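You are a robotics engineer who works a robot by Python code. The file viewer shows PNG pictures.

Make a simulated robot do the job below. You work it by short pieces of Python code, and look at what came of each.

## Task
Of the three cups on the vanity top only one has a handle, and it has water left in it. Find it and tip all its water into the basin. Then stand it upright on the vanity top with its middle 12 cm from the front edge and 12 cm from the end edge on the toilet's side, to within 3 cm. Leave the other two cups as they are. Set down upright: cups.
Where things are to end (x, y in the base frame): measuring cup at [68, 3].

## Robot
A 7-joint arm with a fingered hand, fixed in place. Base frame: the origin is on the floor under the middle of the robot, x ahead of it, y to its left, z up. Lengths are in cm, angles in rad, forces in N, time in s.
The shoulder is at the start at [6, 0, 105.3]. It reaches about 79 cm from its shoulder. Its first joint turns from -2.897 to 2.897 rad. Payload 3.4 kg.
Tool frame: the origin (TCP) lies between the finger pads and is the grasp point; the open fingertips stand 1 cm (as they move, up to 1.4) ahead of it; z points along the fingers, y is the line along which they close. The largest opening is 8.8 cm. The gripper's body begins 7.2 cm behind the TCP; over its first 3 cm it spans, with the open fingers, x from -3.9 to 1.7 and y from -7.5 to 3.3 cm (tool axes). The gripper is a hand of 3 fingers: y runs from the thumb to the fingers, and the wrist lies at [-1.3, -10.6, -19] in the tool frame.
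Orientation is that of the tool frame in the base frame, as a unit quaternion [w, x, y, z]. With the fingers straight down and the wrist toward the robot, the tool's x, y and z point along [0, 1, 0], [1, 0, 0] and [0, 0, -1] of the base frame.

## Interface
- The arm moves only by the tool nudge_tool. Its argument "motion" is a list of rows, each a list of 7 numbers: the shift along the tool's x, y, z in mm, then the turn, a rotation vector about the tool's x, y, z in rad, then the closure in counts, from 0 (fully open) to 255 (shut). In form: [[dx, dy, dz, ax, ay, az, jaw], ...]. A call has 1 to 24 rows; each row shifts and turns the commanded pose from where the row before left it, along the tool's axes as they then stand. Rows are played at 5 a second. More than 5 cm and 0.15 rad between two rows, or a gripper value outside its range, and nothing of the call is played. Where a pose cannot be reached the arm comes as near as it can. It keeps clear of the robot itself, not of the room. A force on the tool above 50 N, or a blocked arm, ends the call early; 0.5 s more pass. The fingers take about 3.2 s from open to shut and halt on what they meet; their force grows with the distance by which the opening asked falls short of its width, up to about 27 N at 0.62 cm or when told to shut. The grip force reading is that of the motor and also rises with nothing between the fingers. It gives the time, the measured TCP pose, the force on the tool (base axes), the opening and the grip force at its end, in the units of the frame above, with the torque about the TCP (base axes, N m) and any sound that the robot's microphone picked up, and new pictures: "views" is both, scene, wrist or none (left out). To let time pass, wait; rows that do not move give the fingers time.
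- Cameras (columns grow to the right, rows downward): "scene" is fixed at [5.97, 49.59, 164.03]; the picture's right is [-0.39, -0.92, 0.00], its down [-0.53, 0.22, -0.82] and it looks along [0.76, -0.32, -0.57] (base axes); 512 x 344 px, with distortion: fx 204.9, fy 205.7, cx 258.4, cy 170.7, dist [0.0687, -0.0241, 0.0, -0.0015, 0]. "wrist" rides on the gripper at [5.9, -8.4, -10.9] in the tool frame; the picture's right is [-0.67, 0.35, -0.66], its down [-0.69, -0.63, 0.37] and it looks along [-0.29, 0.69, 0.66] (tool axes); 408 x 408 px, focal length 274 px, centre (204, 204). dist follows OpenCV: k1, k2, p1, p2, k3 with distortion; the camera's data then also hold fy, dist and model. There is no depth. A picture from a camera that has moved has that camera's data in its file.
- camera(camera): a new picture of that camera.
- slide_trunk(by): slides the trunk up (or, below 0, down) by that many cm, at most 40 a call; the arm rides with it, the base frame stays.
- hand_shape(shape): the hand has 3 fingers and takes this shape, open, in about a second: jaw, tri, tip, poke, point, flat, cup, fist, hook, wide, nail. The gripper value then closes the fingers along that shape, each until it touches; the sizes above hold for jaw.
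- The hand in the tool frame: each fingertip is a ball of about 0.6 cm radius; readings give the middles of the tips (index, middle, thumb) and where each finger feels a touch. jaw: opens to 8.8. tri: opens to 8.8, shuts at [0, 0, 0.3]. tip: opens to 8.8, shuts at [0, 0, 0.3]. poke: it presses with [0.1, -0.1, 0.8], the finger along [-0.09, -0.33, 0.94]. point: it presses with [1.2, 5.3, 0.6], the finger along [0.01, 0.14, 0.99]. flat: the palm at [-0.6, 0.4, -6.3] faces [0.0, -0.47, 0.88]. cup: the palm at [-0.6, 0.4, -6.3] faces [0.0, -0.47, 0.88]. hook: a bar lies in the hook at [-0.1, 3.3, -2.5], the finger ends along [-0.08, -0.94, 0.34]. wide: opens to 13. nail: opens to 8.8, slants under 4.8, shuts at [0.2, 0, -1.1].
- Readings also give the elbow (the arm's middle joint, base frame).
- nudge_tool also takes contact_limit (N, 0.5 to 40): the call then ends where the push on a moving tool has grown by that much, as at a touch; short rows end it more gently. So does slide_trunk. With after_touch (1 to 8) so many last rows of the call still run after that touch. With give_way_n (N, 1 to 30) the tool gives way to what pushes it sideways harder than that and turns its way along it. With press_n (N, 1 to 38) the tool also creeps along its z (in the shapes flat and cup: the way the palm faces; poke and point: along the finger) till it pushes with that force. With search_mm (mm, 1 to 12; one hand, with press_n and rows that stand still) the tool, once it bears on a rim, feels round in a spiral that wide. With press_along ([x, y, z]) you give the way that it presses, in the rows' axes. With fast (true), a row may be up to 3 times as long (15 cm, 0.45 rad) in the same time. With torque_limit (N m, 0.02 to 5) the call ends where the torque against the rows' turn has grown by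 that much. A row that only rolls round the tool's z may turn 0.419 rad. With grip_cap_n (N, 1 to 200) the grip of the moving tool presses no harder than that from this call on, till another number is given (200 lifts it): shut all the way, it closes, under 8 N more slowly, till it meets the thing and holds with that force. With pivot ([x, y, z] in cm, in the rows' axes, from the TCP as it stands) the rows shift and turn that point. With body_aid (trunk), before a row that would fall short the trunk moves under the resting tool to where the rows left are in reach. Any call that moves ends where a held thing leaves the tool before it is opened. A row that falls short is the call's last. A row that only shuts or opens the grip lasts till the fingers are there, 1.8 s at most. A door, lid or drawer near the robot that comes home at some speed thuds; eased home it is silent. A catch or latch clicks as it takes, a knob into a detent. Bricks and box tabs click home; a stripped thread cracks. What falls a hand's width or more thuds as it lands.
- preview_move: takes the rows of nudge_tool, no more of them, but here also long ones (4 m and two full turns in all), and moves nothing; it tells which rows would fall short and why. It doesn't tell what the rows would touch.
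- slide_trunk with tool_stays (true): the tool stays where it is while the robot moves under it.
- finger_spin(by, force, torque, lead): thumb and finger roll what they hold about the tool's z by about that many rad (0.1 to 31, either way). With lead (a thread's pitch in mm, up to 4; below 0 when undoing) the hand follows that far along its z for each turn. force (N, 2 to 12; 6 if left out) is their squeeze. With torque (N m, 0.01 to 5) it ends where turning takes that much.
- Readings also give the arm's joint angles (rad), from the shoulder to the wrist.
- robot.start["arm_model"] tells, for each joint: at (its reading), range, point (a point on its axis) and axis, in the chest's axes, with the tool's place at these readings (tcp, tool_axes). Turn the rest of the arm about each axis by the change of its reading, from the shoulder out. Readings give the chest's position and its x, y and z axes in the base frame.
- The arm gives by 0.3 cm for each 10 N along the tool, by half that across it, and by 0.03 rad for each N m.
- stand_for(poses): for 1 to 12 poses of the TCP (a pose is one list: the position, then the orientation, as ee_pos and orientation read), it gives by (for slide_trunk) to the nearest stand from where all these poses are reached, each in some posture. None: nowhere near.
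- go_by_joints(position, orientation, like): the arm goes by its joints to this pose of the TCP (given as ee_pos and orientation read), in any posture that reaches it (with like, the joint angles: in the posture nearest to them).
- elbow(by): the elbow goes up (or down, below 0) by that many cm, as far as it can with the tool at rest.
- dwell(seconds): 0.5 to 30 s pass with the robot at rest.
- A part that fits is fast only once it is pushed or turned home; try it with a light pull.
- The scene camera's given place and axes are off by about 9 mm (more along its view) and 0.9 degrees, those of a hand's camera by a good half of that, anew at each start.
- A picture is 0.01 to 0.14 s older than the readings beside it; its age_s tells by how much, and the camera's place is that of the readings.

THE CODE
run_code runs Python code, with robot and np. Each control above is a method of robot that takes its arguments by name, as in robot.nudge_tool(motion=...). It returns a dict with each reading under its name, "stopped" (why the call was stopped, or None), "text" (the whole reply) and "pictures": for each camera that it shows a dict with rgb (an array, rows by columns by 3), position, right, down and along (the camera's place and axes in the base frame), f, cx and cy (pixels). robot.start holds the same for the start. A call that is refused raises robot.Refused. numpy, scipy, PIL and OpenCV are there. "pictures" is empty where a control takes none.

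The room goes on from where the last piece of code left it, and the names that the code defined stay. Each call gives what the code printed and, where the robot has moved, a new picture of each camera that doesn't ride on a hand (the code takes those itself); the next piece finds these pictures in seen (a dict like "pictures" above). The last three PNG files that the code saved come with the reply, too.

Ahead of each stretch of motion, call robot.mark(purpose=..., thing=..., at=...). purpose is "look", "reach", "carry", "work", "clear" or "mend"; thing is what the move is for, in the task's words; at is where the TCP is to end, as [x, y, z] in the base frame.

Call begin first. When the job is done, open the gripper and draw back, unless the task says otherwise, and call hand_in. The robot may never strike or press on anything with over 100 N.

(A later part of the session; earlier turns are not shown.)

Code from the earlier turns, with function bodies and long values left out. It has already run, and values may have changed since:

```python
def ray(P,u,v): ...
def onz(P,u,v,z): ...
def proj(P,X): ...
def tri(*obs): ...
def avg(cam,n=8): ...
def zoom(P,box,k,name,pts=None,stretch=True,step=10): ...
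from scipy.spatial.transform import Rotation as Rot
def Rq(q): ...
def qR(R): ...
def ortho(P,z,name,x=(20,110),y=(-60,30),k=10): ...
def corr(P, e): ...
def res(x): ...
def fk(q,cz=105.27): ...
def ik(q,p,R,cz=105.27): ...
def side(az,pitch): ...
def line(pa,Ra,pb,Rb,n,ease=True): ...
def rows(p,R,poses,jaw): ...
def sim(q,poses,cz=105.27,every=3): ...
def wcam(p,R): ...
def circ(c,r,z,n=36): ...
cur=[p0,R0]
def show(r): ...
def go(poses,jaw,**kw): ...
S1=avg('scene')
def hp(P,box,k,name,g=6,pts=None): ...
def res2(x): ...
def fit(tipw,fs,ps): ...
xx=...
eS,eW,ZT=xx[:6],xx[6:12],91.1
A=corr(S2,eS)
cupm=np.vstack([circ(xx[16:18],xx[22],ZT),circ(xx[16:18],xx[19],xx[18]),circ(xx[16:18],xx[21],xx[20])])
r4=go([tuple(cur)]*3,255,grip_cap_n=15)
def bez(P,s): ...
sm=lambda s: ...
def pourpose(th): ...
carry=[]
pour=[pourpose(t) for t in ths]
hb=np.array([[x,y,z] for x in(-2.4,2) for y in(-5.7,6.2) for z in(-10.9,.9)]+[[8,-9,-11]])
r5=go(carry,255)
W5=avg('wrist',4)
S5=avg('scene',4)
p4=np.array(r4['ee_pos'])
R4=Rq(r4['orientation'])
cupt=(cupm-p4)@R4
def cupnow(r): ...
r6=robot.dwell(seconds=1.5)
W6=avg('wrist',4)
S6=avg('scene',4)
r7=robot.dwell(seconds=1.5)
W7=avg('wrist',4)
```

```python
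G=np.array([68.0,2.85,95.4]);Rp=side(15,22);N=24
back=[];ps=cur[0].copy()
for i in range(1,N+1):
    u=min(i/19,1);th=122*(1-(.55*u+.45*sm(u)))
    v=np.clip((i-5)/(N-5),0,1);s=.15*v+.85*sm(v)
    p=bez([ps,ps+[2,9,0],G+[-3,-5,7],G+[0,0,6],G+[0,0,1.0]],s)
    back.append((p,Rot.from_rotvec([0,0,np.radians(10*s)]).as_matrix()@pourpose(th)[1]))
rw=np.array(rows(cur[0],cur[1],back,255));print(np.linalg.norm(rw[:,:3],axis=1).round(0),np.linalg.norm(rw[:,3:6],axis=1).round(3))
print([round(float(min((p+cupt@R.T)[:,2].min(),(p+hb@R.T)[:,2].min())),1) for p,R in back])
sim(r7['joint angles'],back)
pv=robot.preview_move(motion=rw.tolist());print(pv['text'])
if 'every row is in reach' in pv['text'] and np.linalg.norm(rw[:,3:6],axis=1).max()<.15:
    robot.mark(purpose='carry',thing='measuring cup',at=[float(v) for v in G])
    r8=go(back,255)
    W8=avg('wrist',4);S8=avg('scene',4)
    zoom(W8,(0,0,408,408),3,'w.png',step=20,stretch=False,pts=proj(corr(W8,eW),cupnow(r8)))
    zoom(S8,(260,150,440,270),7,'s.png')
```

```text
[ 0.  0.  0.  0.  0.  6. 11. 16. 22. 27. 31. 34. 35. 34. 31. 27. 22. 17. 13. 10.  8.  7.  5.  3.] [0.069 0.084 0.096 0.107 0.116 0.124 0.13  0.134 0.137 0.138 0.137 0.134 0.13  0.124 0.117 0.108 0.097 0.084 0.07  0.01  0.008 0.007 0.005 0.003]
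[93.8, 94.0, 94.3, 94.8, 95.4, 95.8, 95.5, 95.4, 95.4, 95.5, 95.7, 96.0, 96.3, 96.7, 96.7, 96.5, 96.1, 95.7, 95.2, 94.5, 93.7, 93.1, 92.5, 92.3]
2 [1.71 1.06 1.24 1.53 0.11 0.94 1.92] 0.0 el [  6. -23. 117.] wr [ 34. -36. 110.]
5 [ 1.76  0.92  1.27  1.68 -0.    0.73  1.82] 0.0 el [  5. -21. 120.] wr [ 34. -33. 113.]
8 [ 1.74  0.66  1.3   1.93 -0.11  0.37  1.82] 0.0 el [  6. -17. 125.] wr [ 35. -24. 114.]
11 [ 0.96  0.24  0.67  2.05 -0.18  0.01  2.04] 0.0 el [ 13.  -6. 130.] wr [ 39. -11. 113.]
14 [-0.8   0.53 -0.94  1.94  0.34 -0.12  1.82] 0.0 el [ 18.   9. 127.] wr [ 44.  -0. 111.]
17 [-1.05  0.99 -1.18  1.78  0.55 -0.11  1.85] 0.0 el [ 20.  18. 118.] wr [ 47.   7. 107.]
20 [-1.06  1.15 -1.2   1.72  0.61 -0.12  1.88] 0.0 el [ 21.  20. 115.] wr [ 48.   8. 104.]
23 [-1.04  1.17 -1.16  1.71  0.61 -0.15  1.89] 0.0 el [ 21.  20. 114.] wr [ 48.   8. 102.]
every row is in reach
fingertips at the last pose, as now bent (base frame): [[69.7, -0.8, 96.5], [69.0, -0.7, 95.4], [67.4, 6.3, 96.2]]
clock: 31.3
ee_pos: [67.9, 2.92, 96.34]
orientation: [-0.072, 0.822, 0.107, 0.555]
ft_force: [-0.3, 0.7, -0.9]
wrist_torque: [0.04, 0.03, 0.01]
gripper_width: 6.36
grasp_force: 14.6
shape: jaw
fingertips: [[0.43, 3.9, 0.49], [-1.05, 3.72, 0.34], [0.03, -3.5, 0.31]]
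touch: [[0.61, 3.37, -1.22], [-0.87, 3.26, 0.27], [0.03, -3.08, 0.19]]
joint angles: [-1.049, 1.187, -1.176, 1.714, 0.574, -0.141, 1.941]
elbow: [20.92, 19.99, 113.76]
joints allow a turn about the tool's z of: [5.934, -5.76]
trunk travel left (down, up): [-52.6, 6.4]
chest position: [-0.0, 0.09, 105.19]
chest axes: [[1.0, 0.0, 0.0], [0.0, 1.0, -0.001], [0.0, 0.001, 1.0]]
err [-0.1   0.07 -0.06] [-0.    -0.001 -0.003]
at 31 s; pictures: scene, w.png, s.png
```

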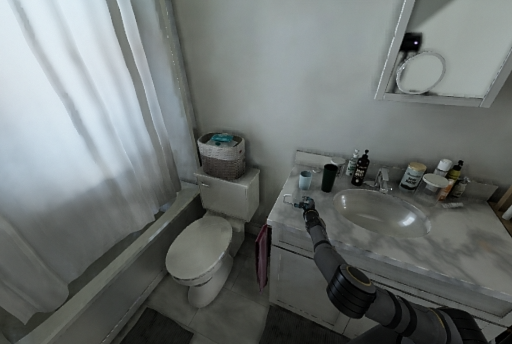

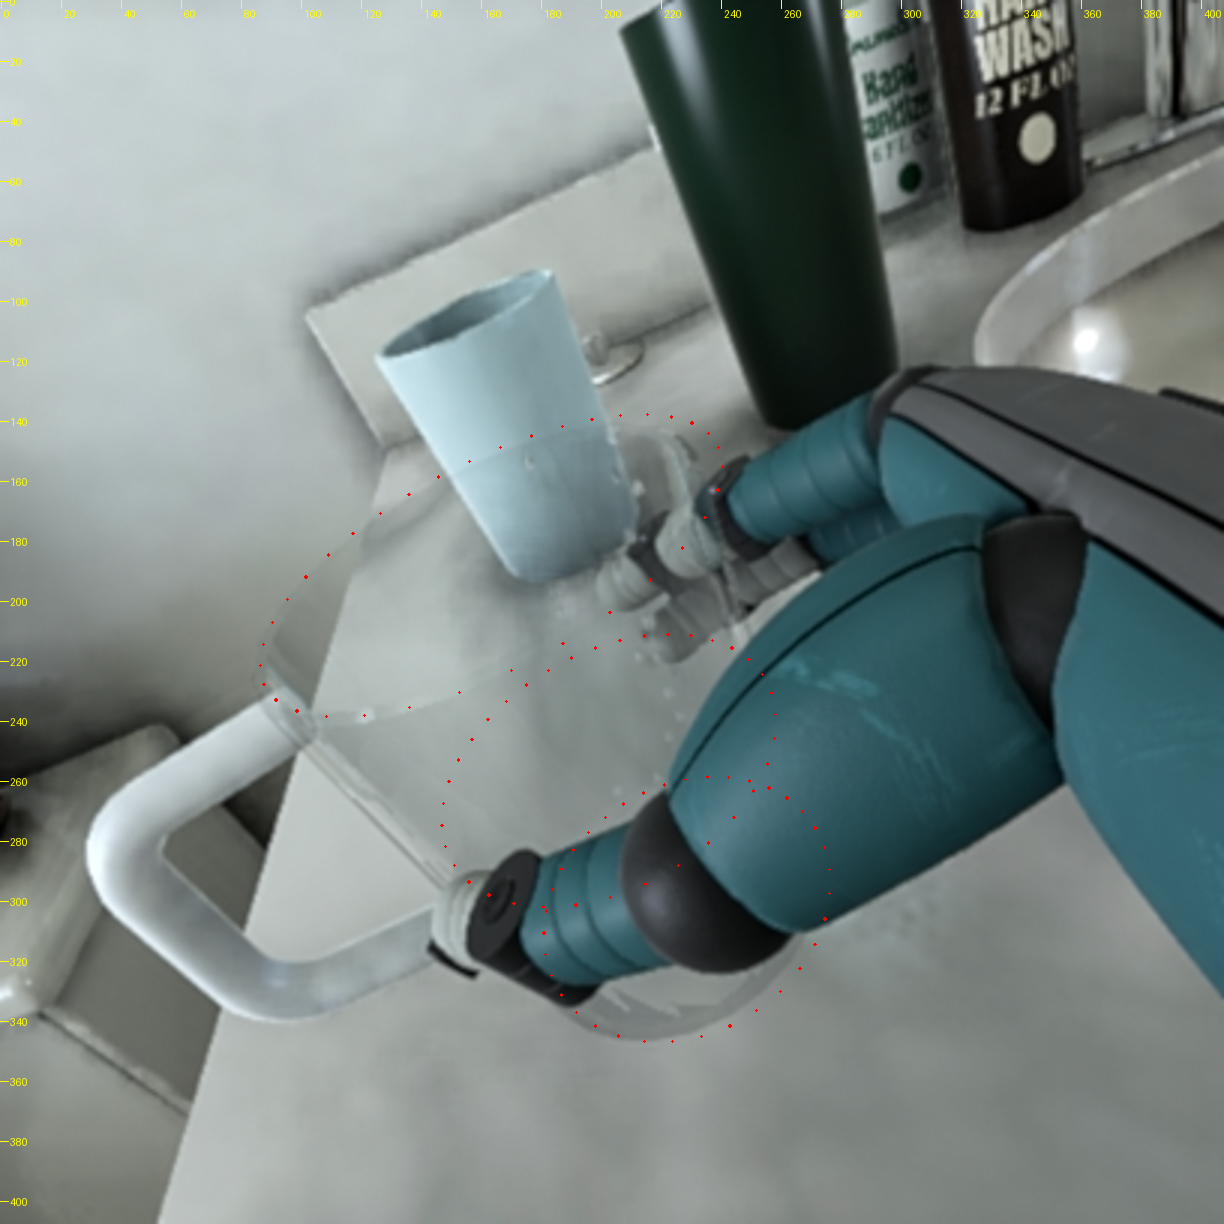

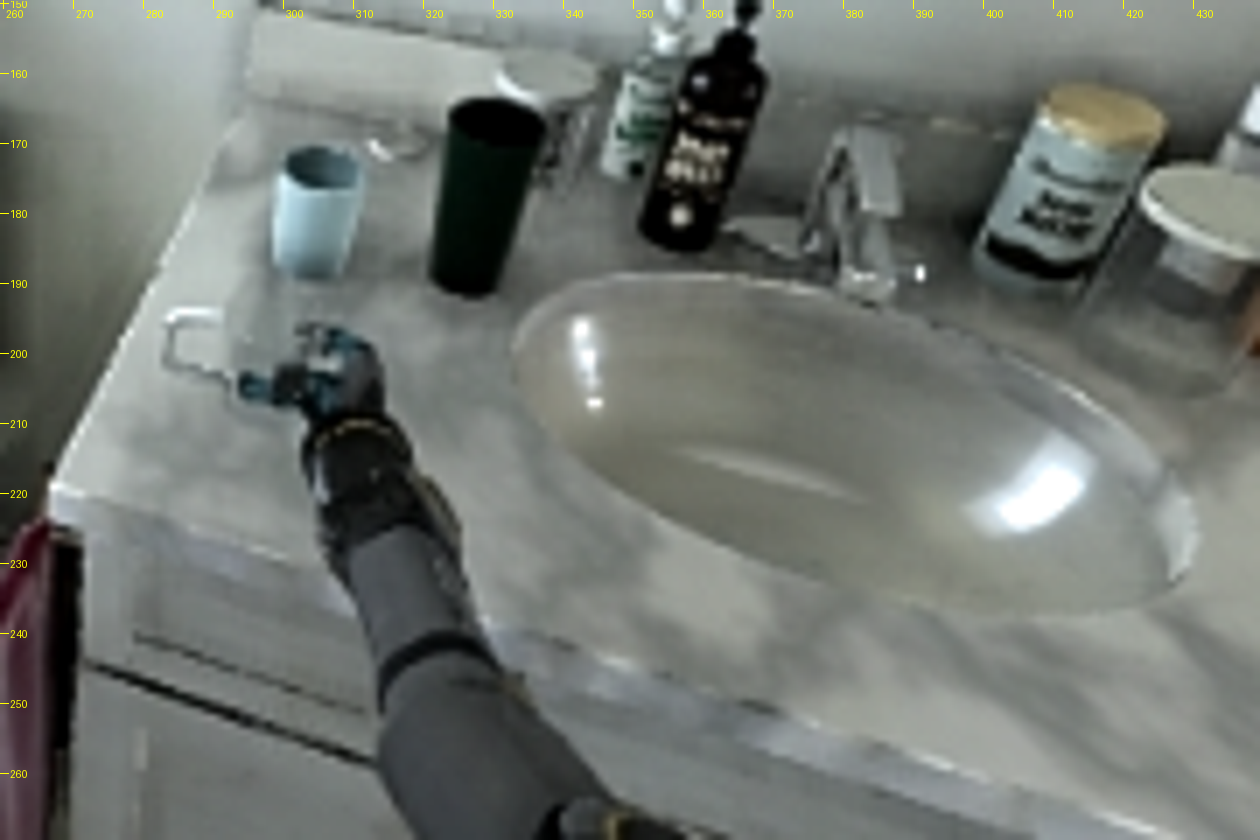

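```python
robot.mark(purpose='carry',thing='measuring cup',at=[68.0,2.85,95.2])
r9=go(line(cur[0],cur[1],G+[0,0,-.45],Rp,8,ease=False),255,contact_limit=3)
W9=avg('wrist',4)
zoom(W9,(0,0,408,408),2,'w.png',step=20,stretch=False)
```

```text
clock: 33.6
ee_pos: [68.09, 2.83, 95.22]
orientation: [-0.072, 0.822, 0.107, 0.555]
ft_force: [-0.9, 0.2, 0.6]
wrist_torque: [-0.03, 0.0, 0.01]
gripper_width: 6.36
grasp_force: 14.9
shape: jaw
fingertips: [[0.51, 3.89, 0.47], [-0.85, 3.69, 0.4], [0.03, -3.5, 0.31]]
touch: [[0.58, 3.35, -1.23], [-0.88, 3.34, 0.31], [-0.01, -3.07, 0.22]]
joint angles: [-1.035, 1.215, -1.161, 1.703, 0.592, -0.155, 1.944]
elbow: [21.66, 19.78, 113.34]
joints allow a turn about the tool's z of: [5.934, -5.76]
trunk travel left (down, up): [-52.6, 6.4]
chest position: [-0.01, 0.09, 105.19]
chest axes: [[1.0, 0.0, 0.0001], [0.0, 1.0, -0.001], [-0.0001, 0.001, 1.0]]
stopped in row 8: the force on the tool changed by as much as was asked; the commanded pose now lies on the row's line, as far along as the tool got
err [ 0.09 -0.02  0.27] [-0.    -0.001 -0.003]
at 34 s; pictures: scene, w.png
```

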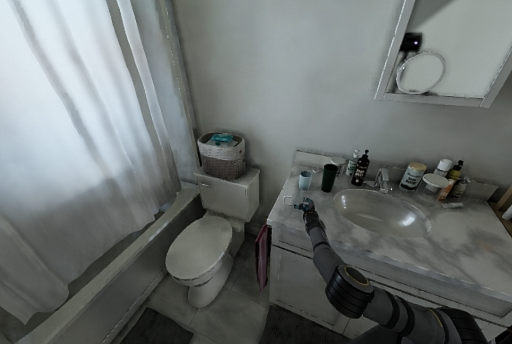

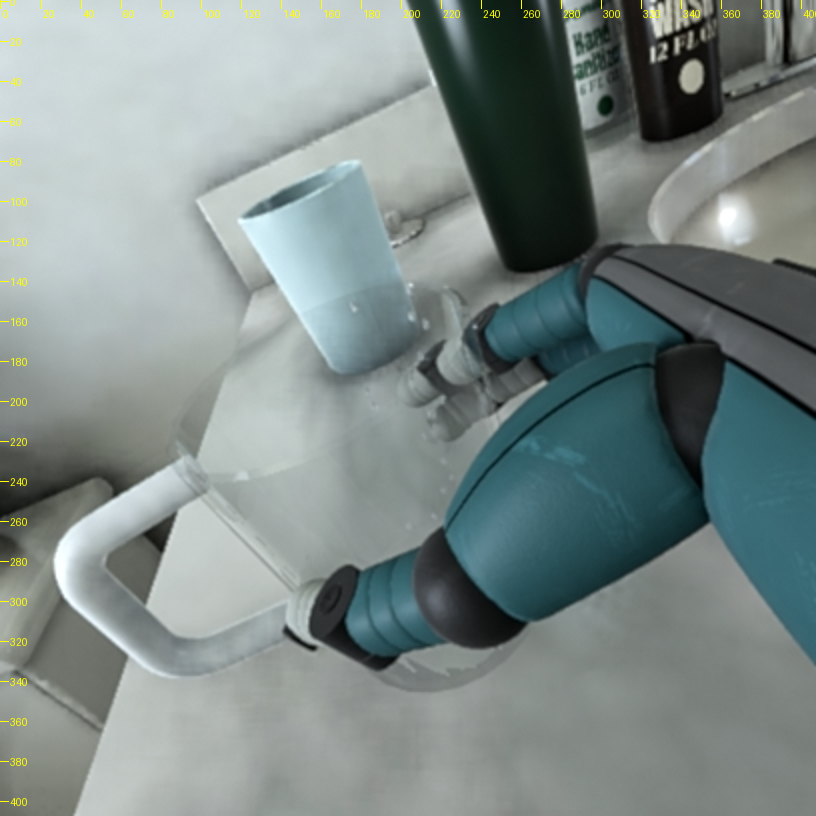

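```python
p,R=cur[0].copy(),cur[1].copy();end=p-R[:,2]*14+[0,0,5]
robot.mark(purpose='clear',thing='measuring cup',at=[float(v) for v in end])
ra=robot.nudge_tool(motion=[[0,0,0,0,0,0,0]]);print(ra['gripper_width'],ra.get('touch'),ra['stopped'])
if ra['gripper_width']>8.4:
    N=12;out=[(bez([p,p-R[:,2]*6,p-R[:,2]*12,end],.3*i/N+.7*sm(i/N)),R) for i in range(1,N+1)]
    rb=go(out,0)
Wb=avg('wrist',6);Sb=avg('scene',6)
cm=cupnow(r9)
zoom(Wb,(0,0,408,408),3,'w.png',step=20,stretch=False,pts=proj(corr(Wb,eW),np.vstack([cm[:36],cm[72:]])))
zoom(Sb,(260,145,480,270),6,'s.png');zoom(S1,(260,145,480,270),6,'s0.png')
c=cm[:36].mean(0);nn=np.array([np.cos(xx[15]),np.sin(xx[15])]);t=np.array([nn[1],-nn[0]])
print(c,(c[:2]-xx[13:15])@nn,(c[:2]-xx[13:15])@t)
```

```text
8.71 None None
clock: 38.8
ee_pos: [55.4, -0.46, 105.34]
orientation: [-0.073, 0.822, 0.107, 0.555]
ft_force: [-0.6, -0.4, -0.2]
wrist_torque: [0.0, 0.01, 0.0]
gripper_width: 8.71
grasp_force: 0.0
shape: jaw
fingertips: [[0.47, 4.77, 0.35], [-0.91, 4.91, 0.26], [-0.01, -5.08, 0.11]]
joint angles: [-1.543, 0.714, -1.557, 2.285, 0.398, -0.243, 1.751]
elbow: [9.86, 16.98, 124.93]
joints allow a turn about the tool's z of: [3.665, -2.618]
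trunk travel left (down, up): [-52.6, 6.4]
chest position: [-0.05, 0.08, 105.19]
chest axes: [[1.0, 0.0, 0.0005], [0.0, 1.0, -0.0008], [-0.0005, 0.0008, 1.0]]
err [-0.14  0.03 -0.11] [0.002 0.    0.001]
[67.75429873  2.91426653 91.07920676] 12.080978602127225 11.618370455877663
at 39 s; pictures: scene, w.png, s.png, s0.png
```

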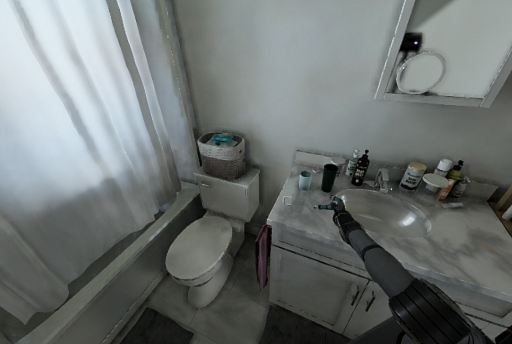

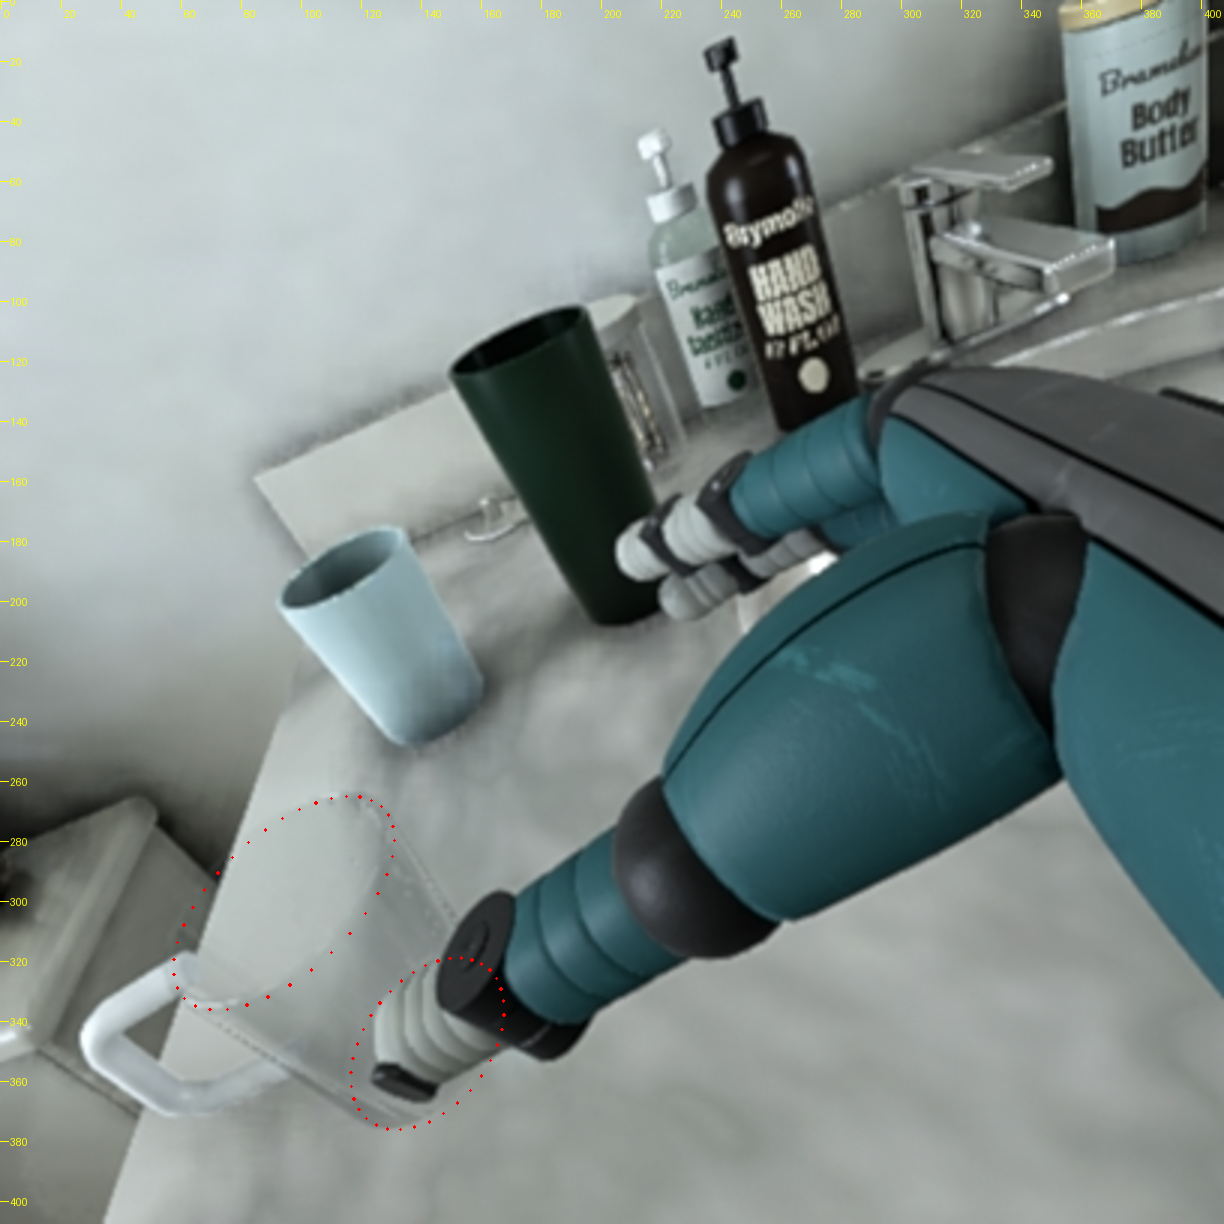

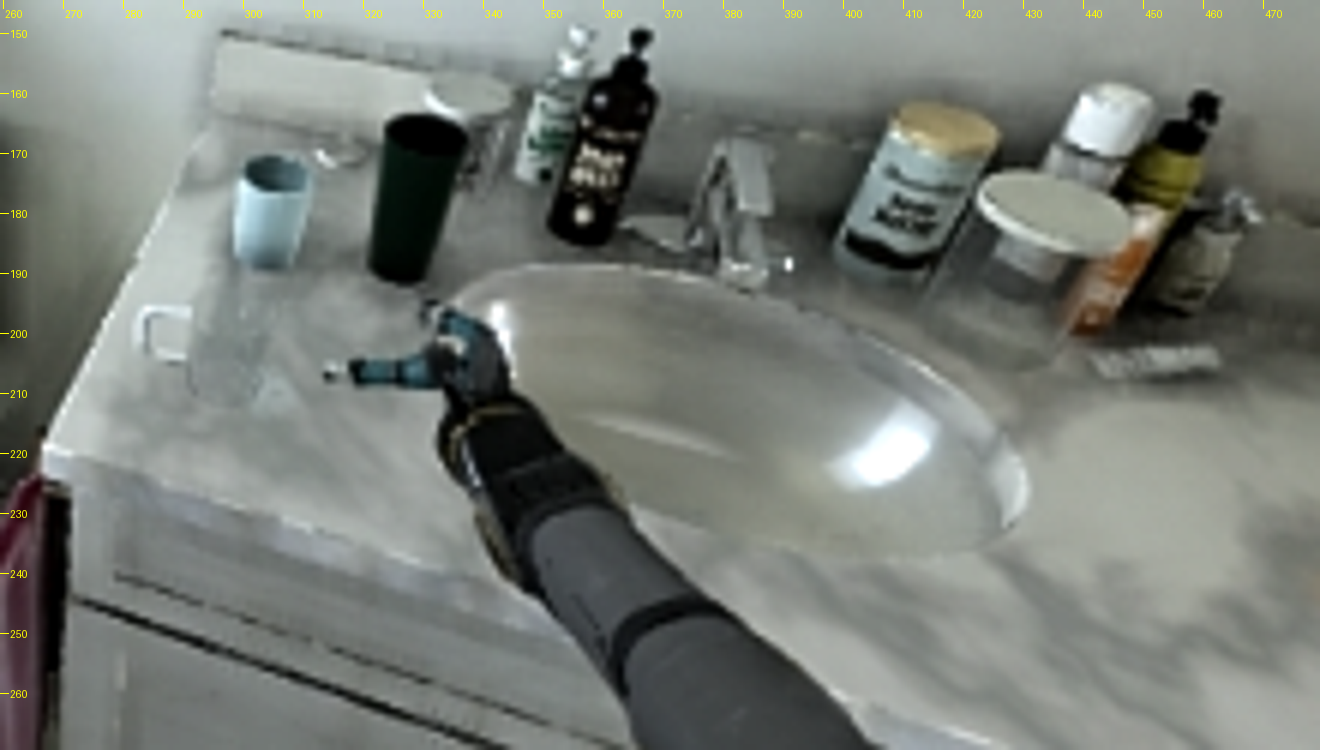

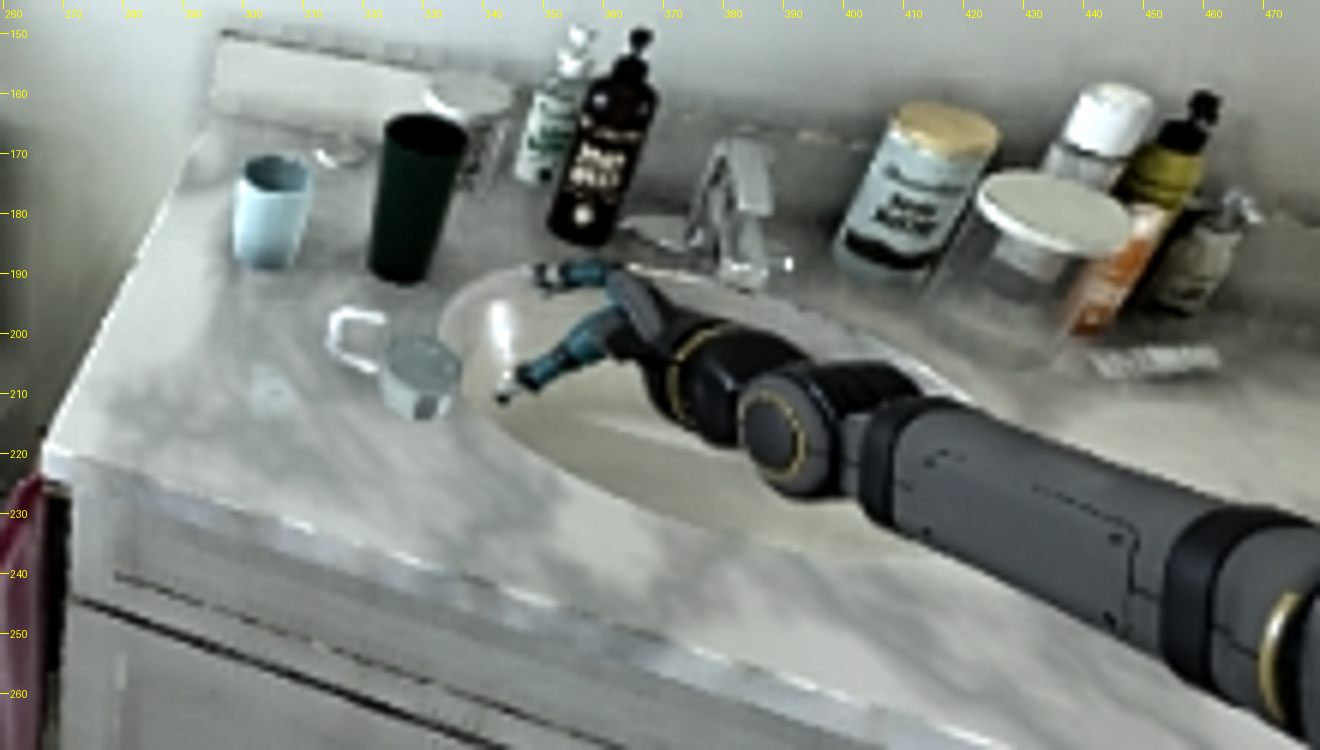

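Request:
hand_in()

```text
Handed in.
```

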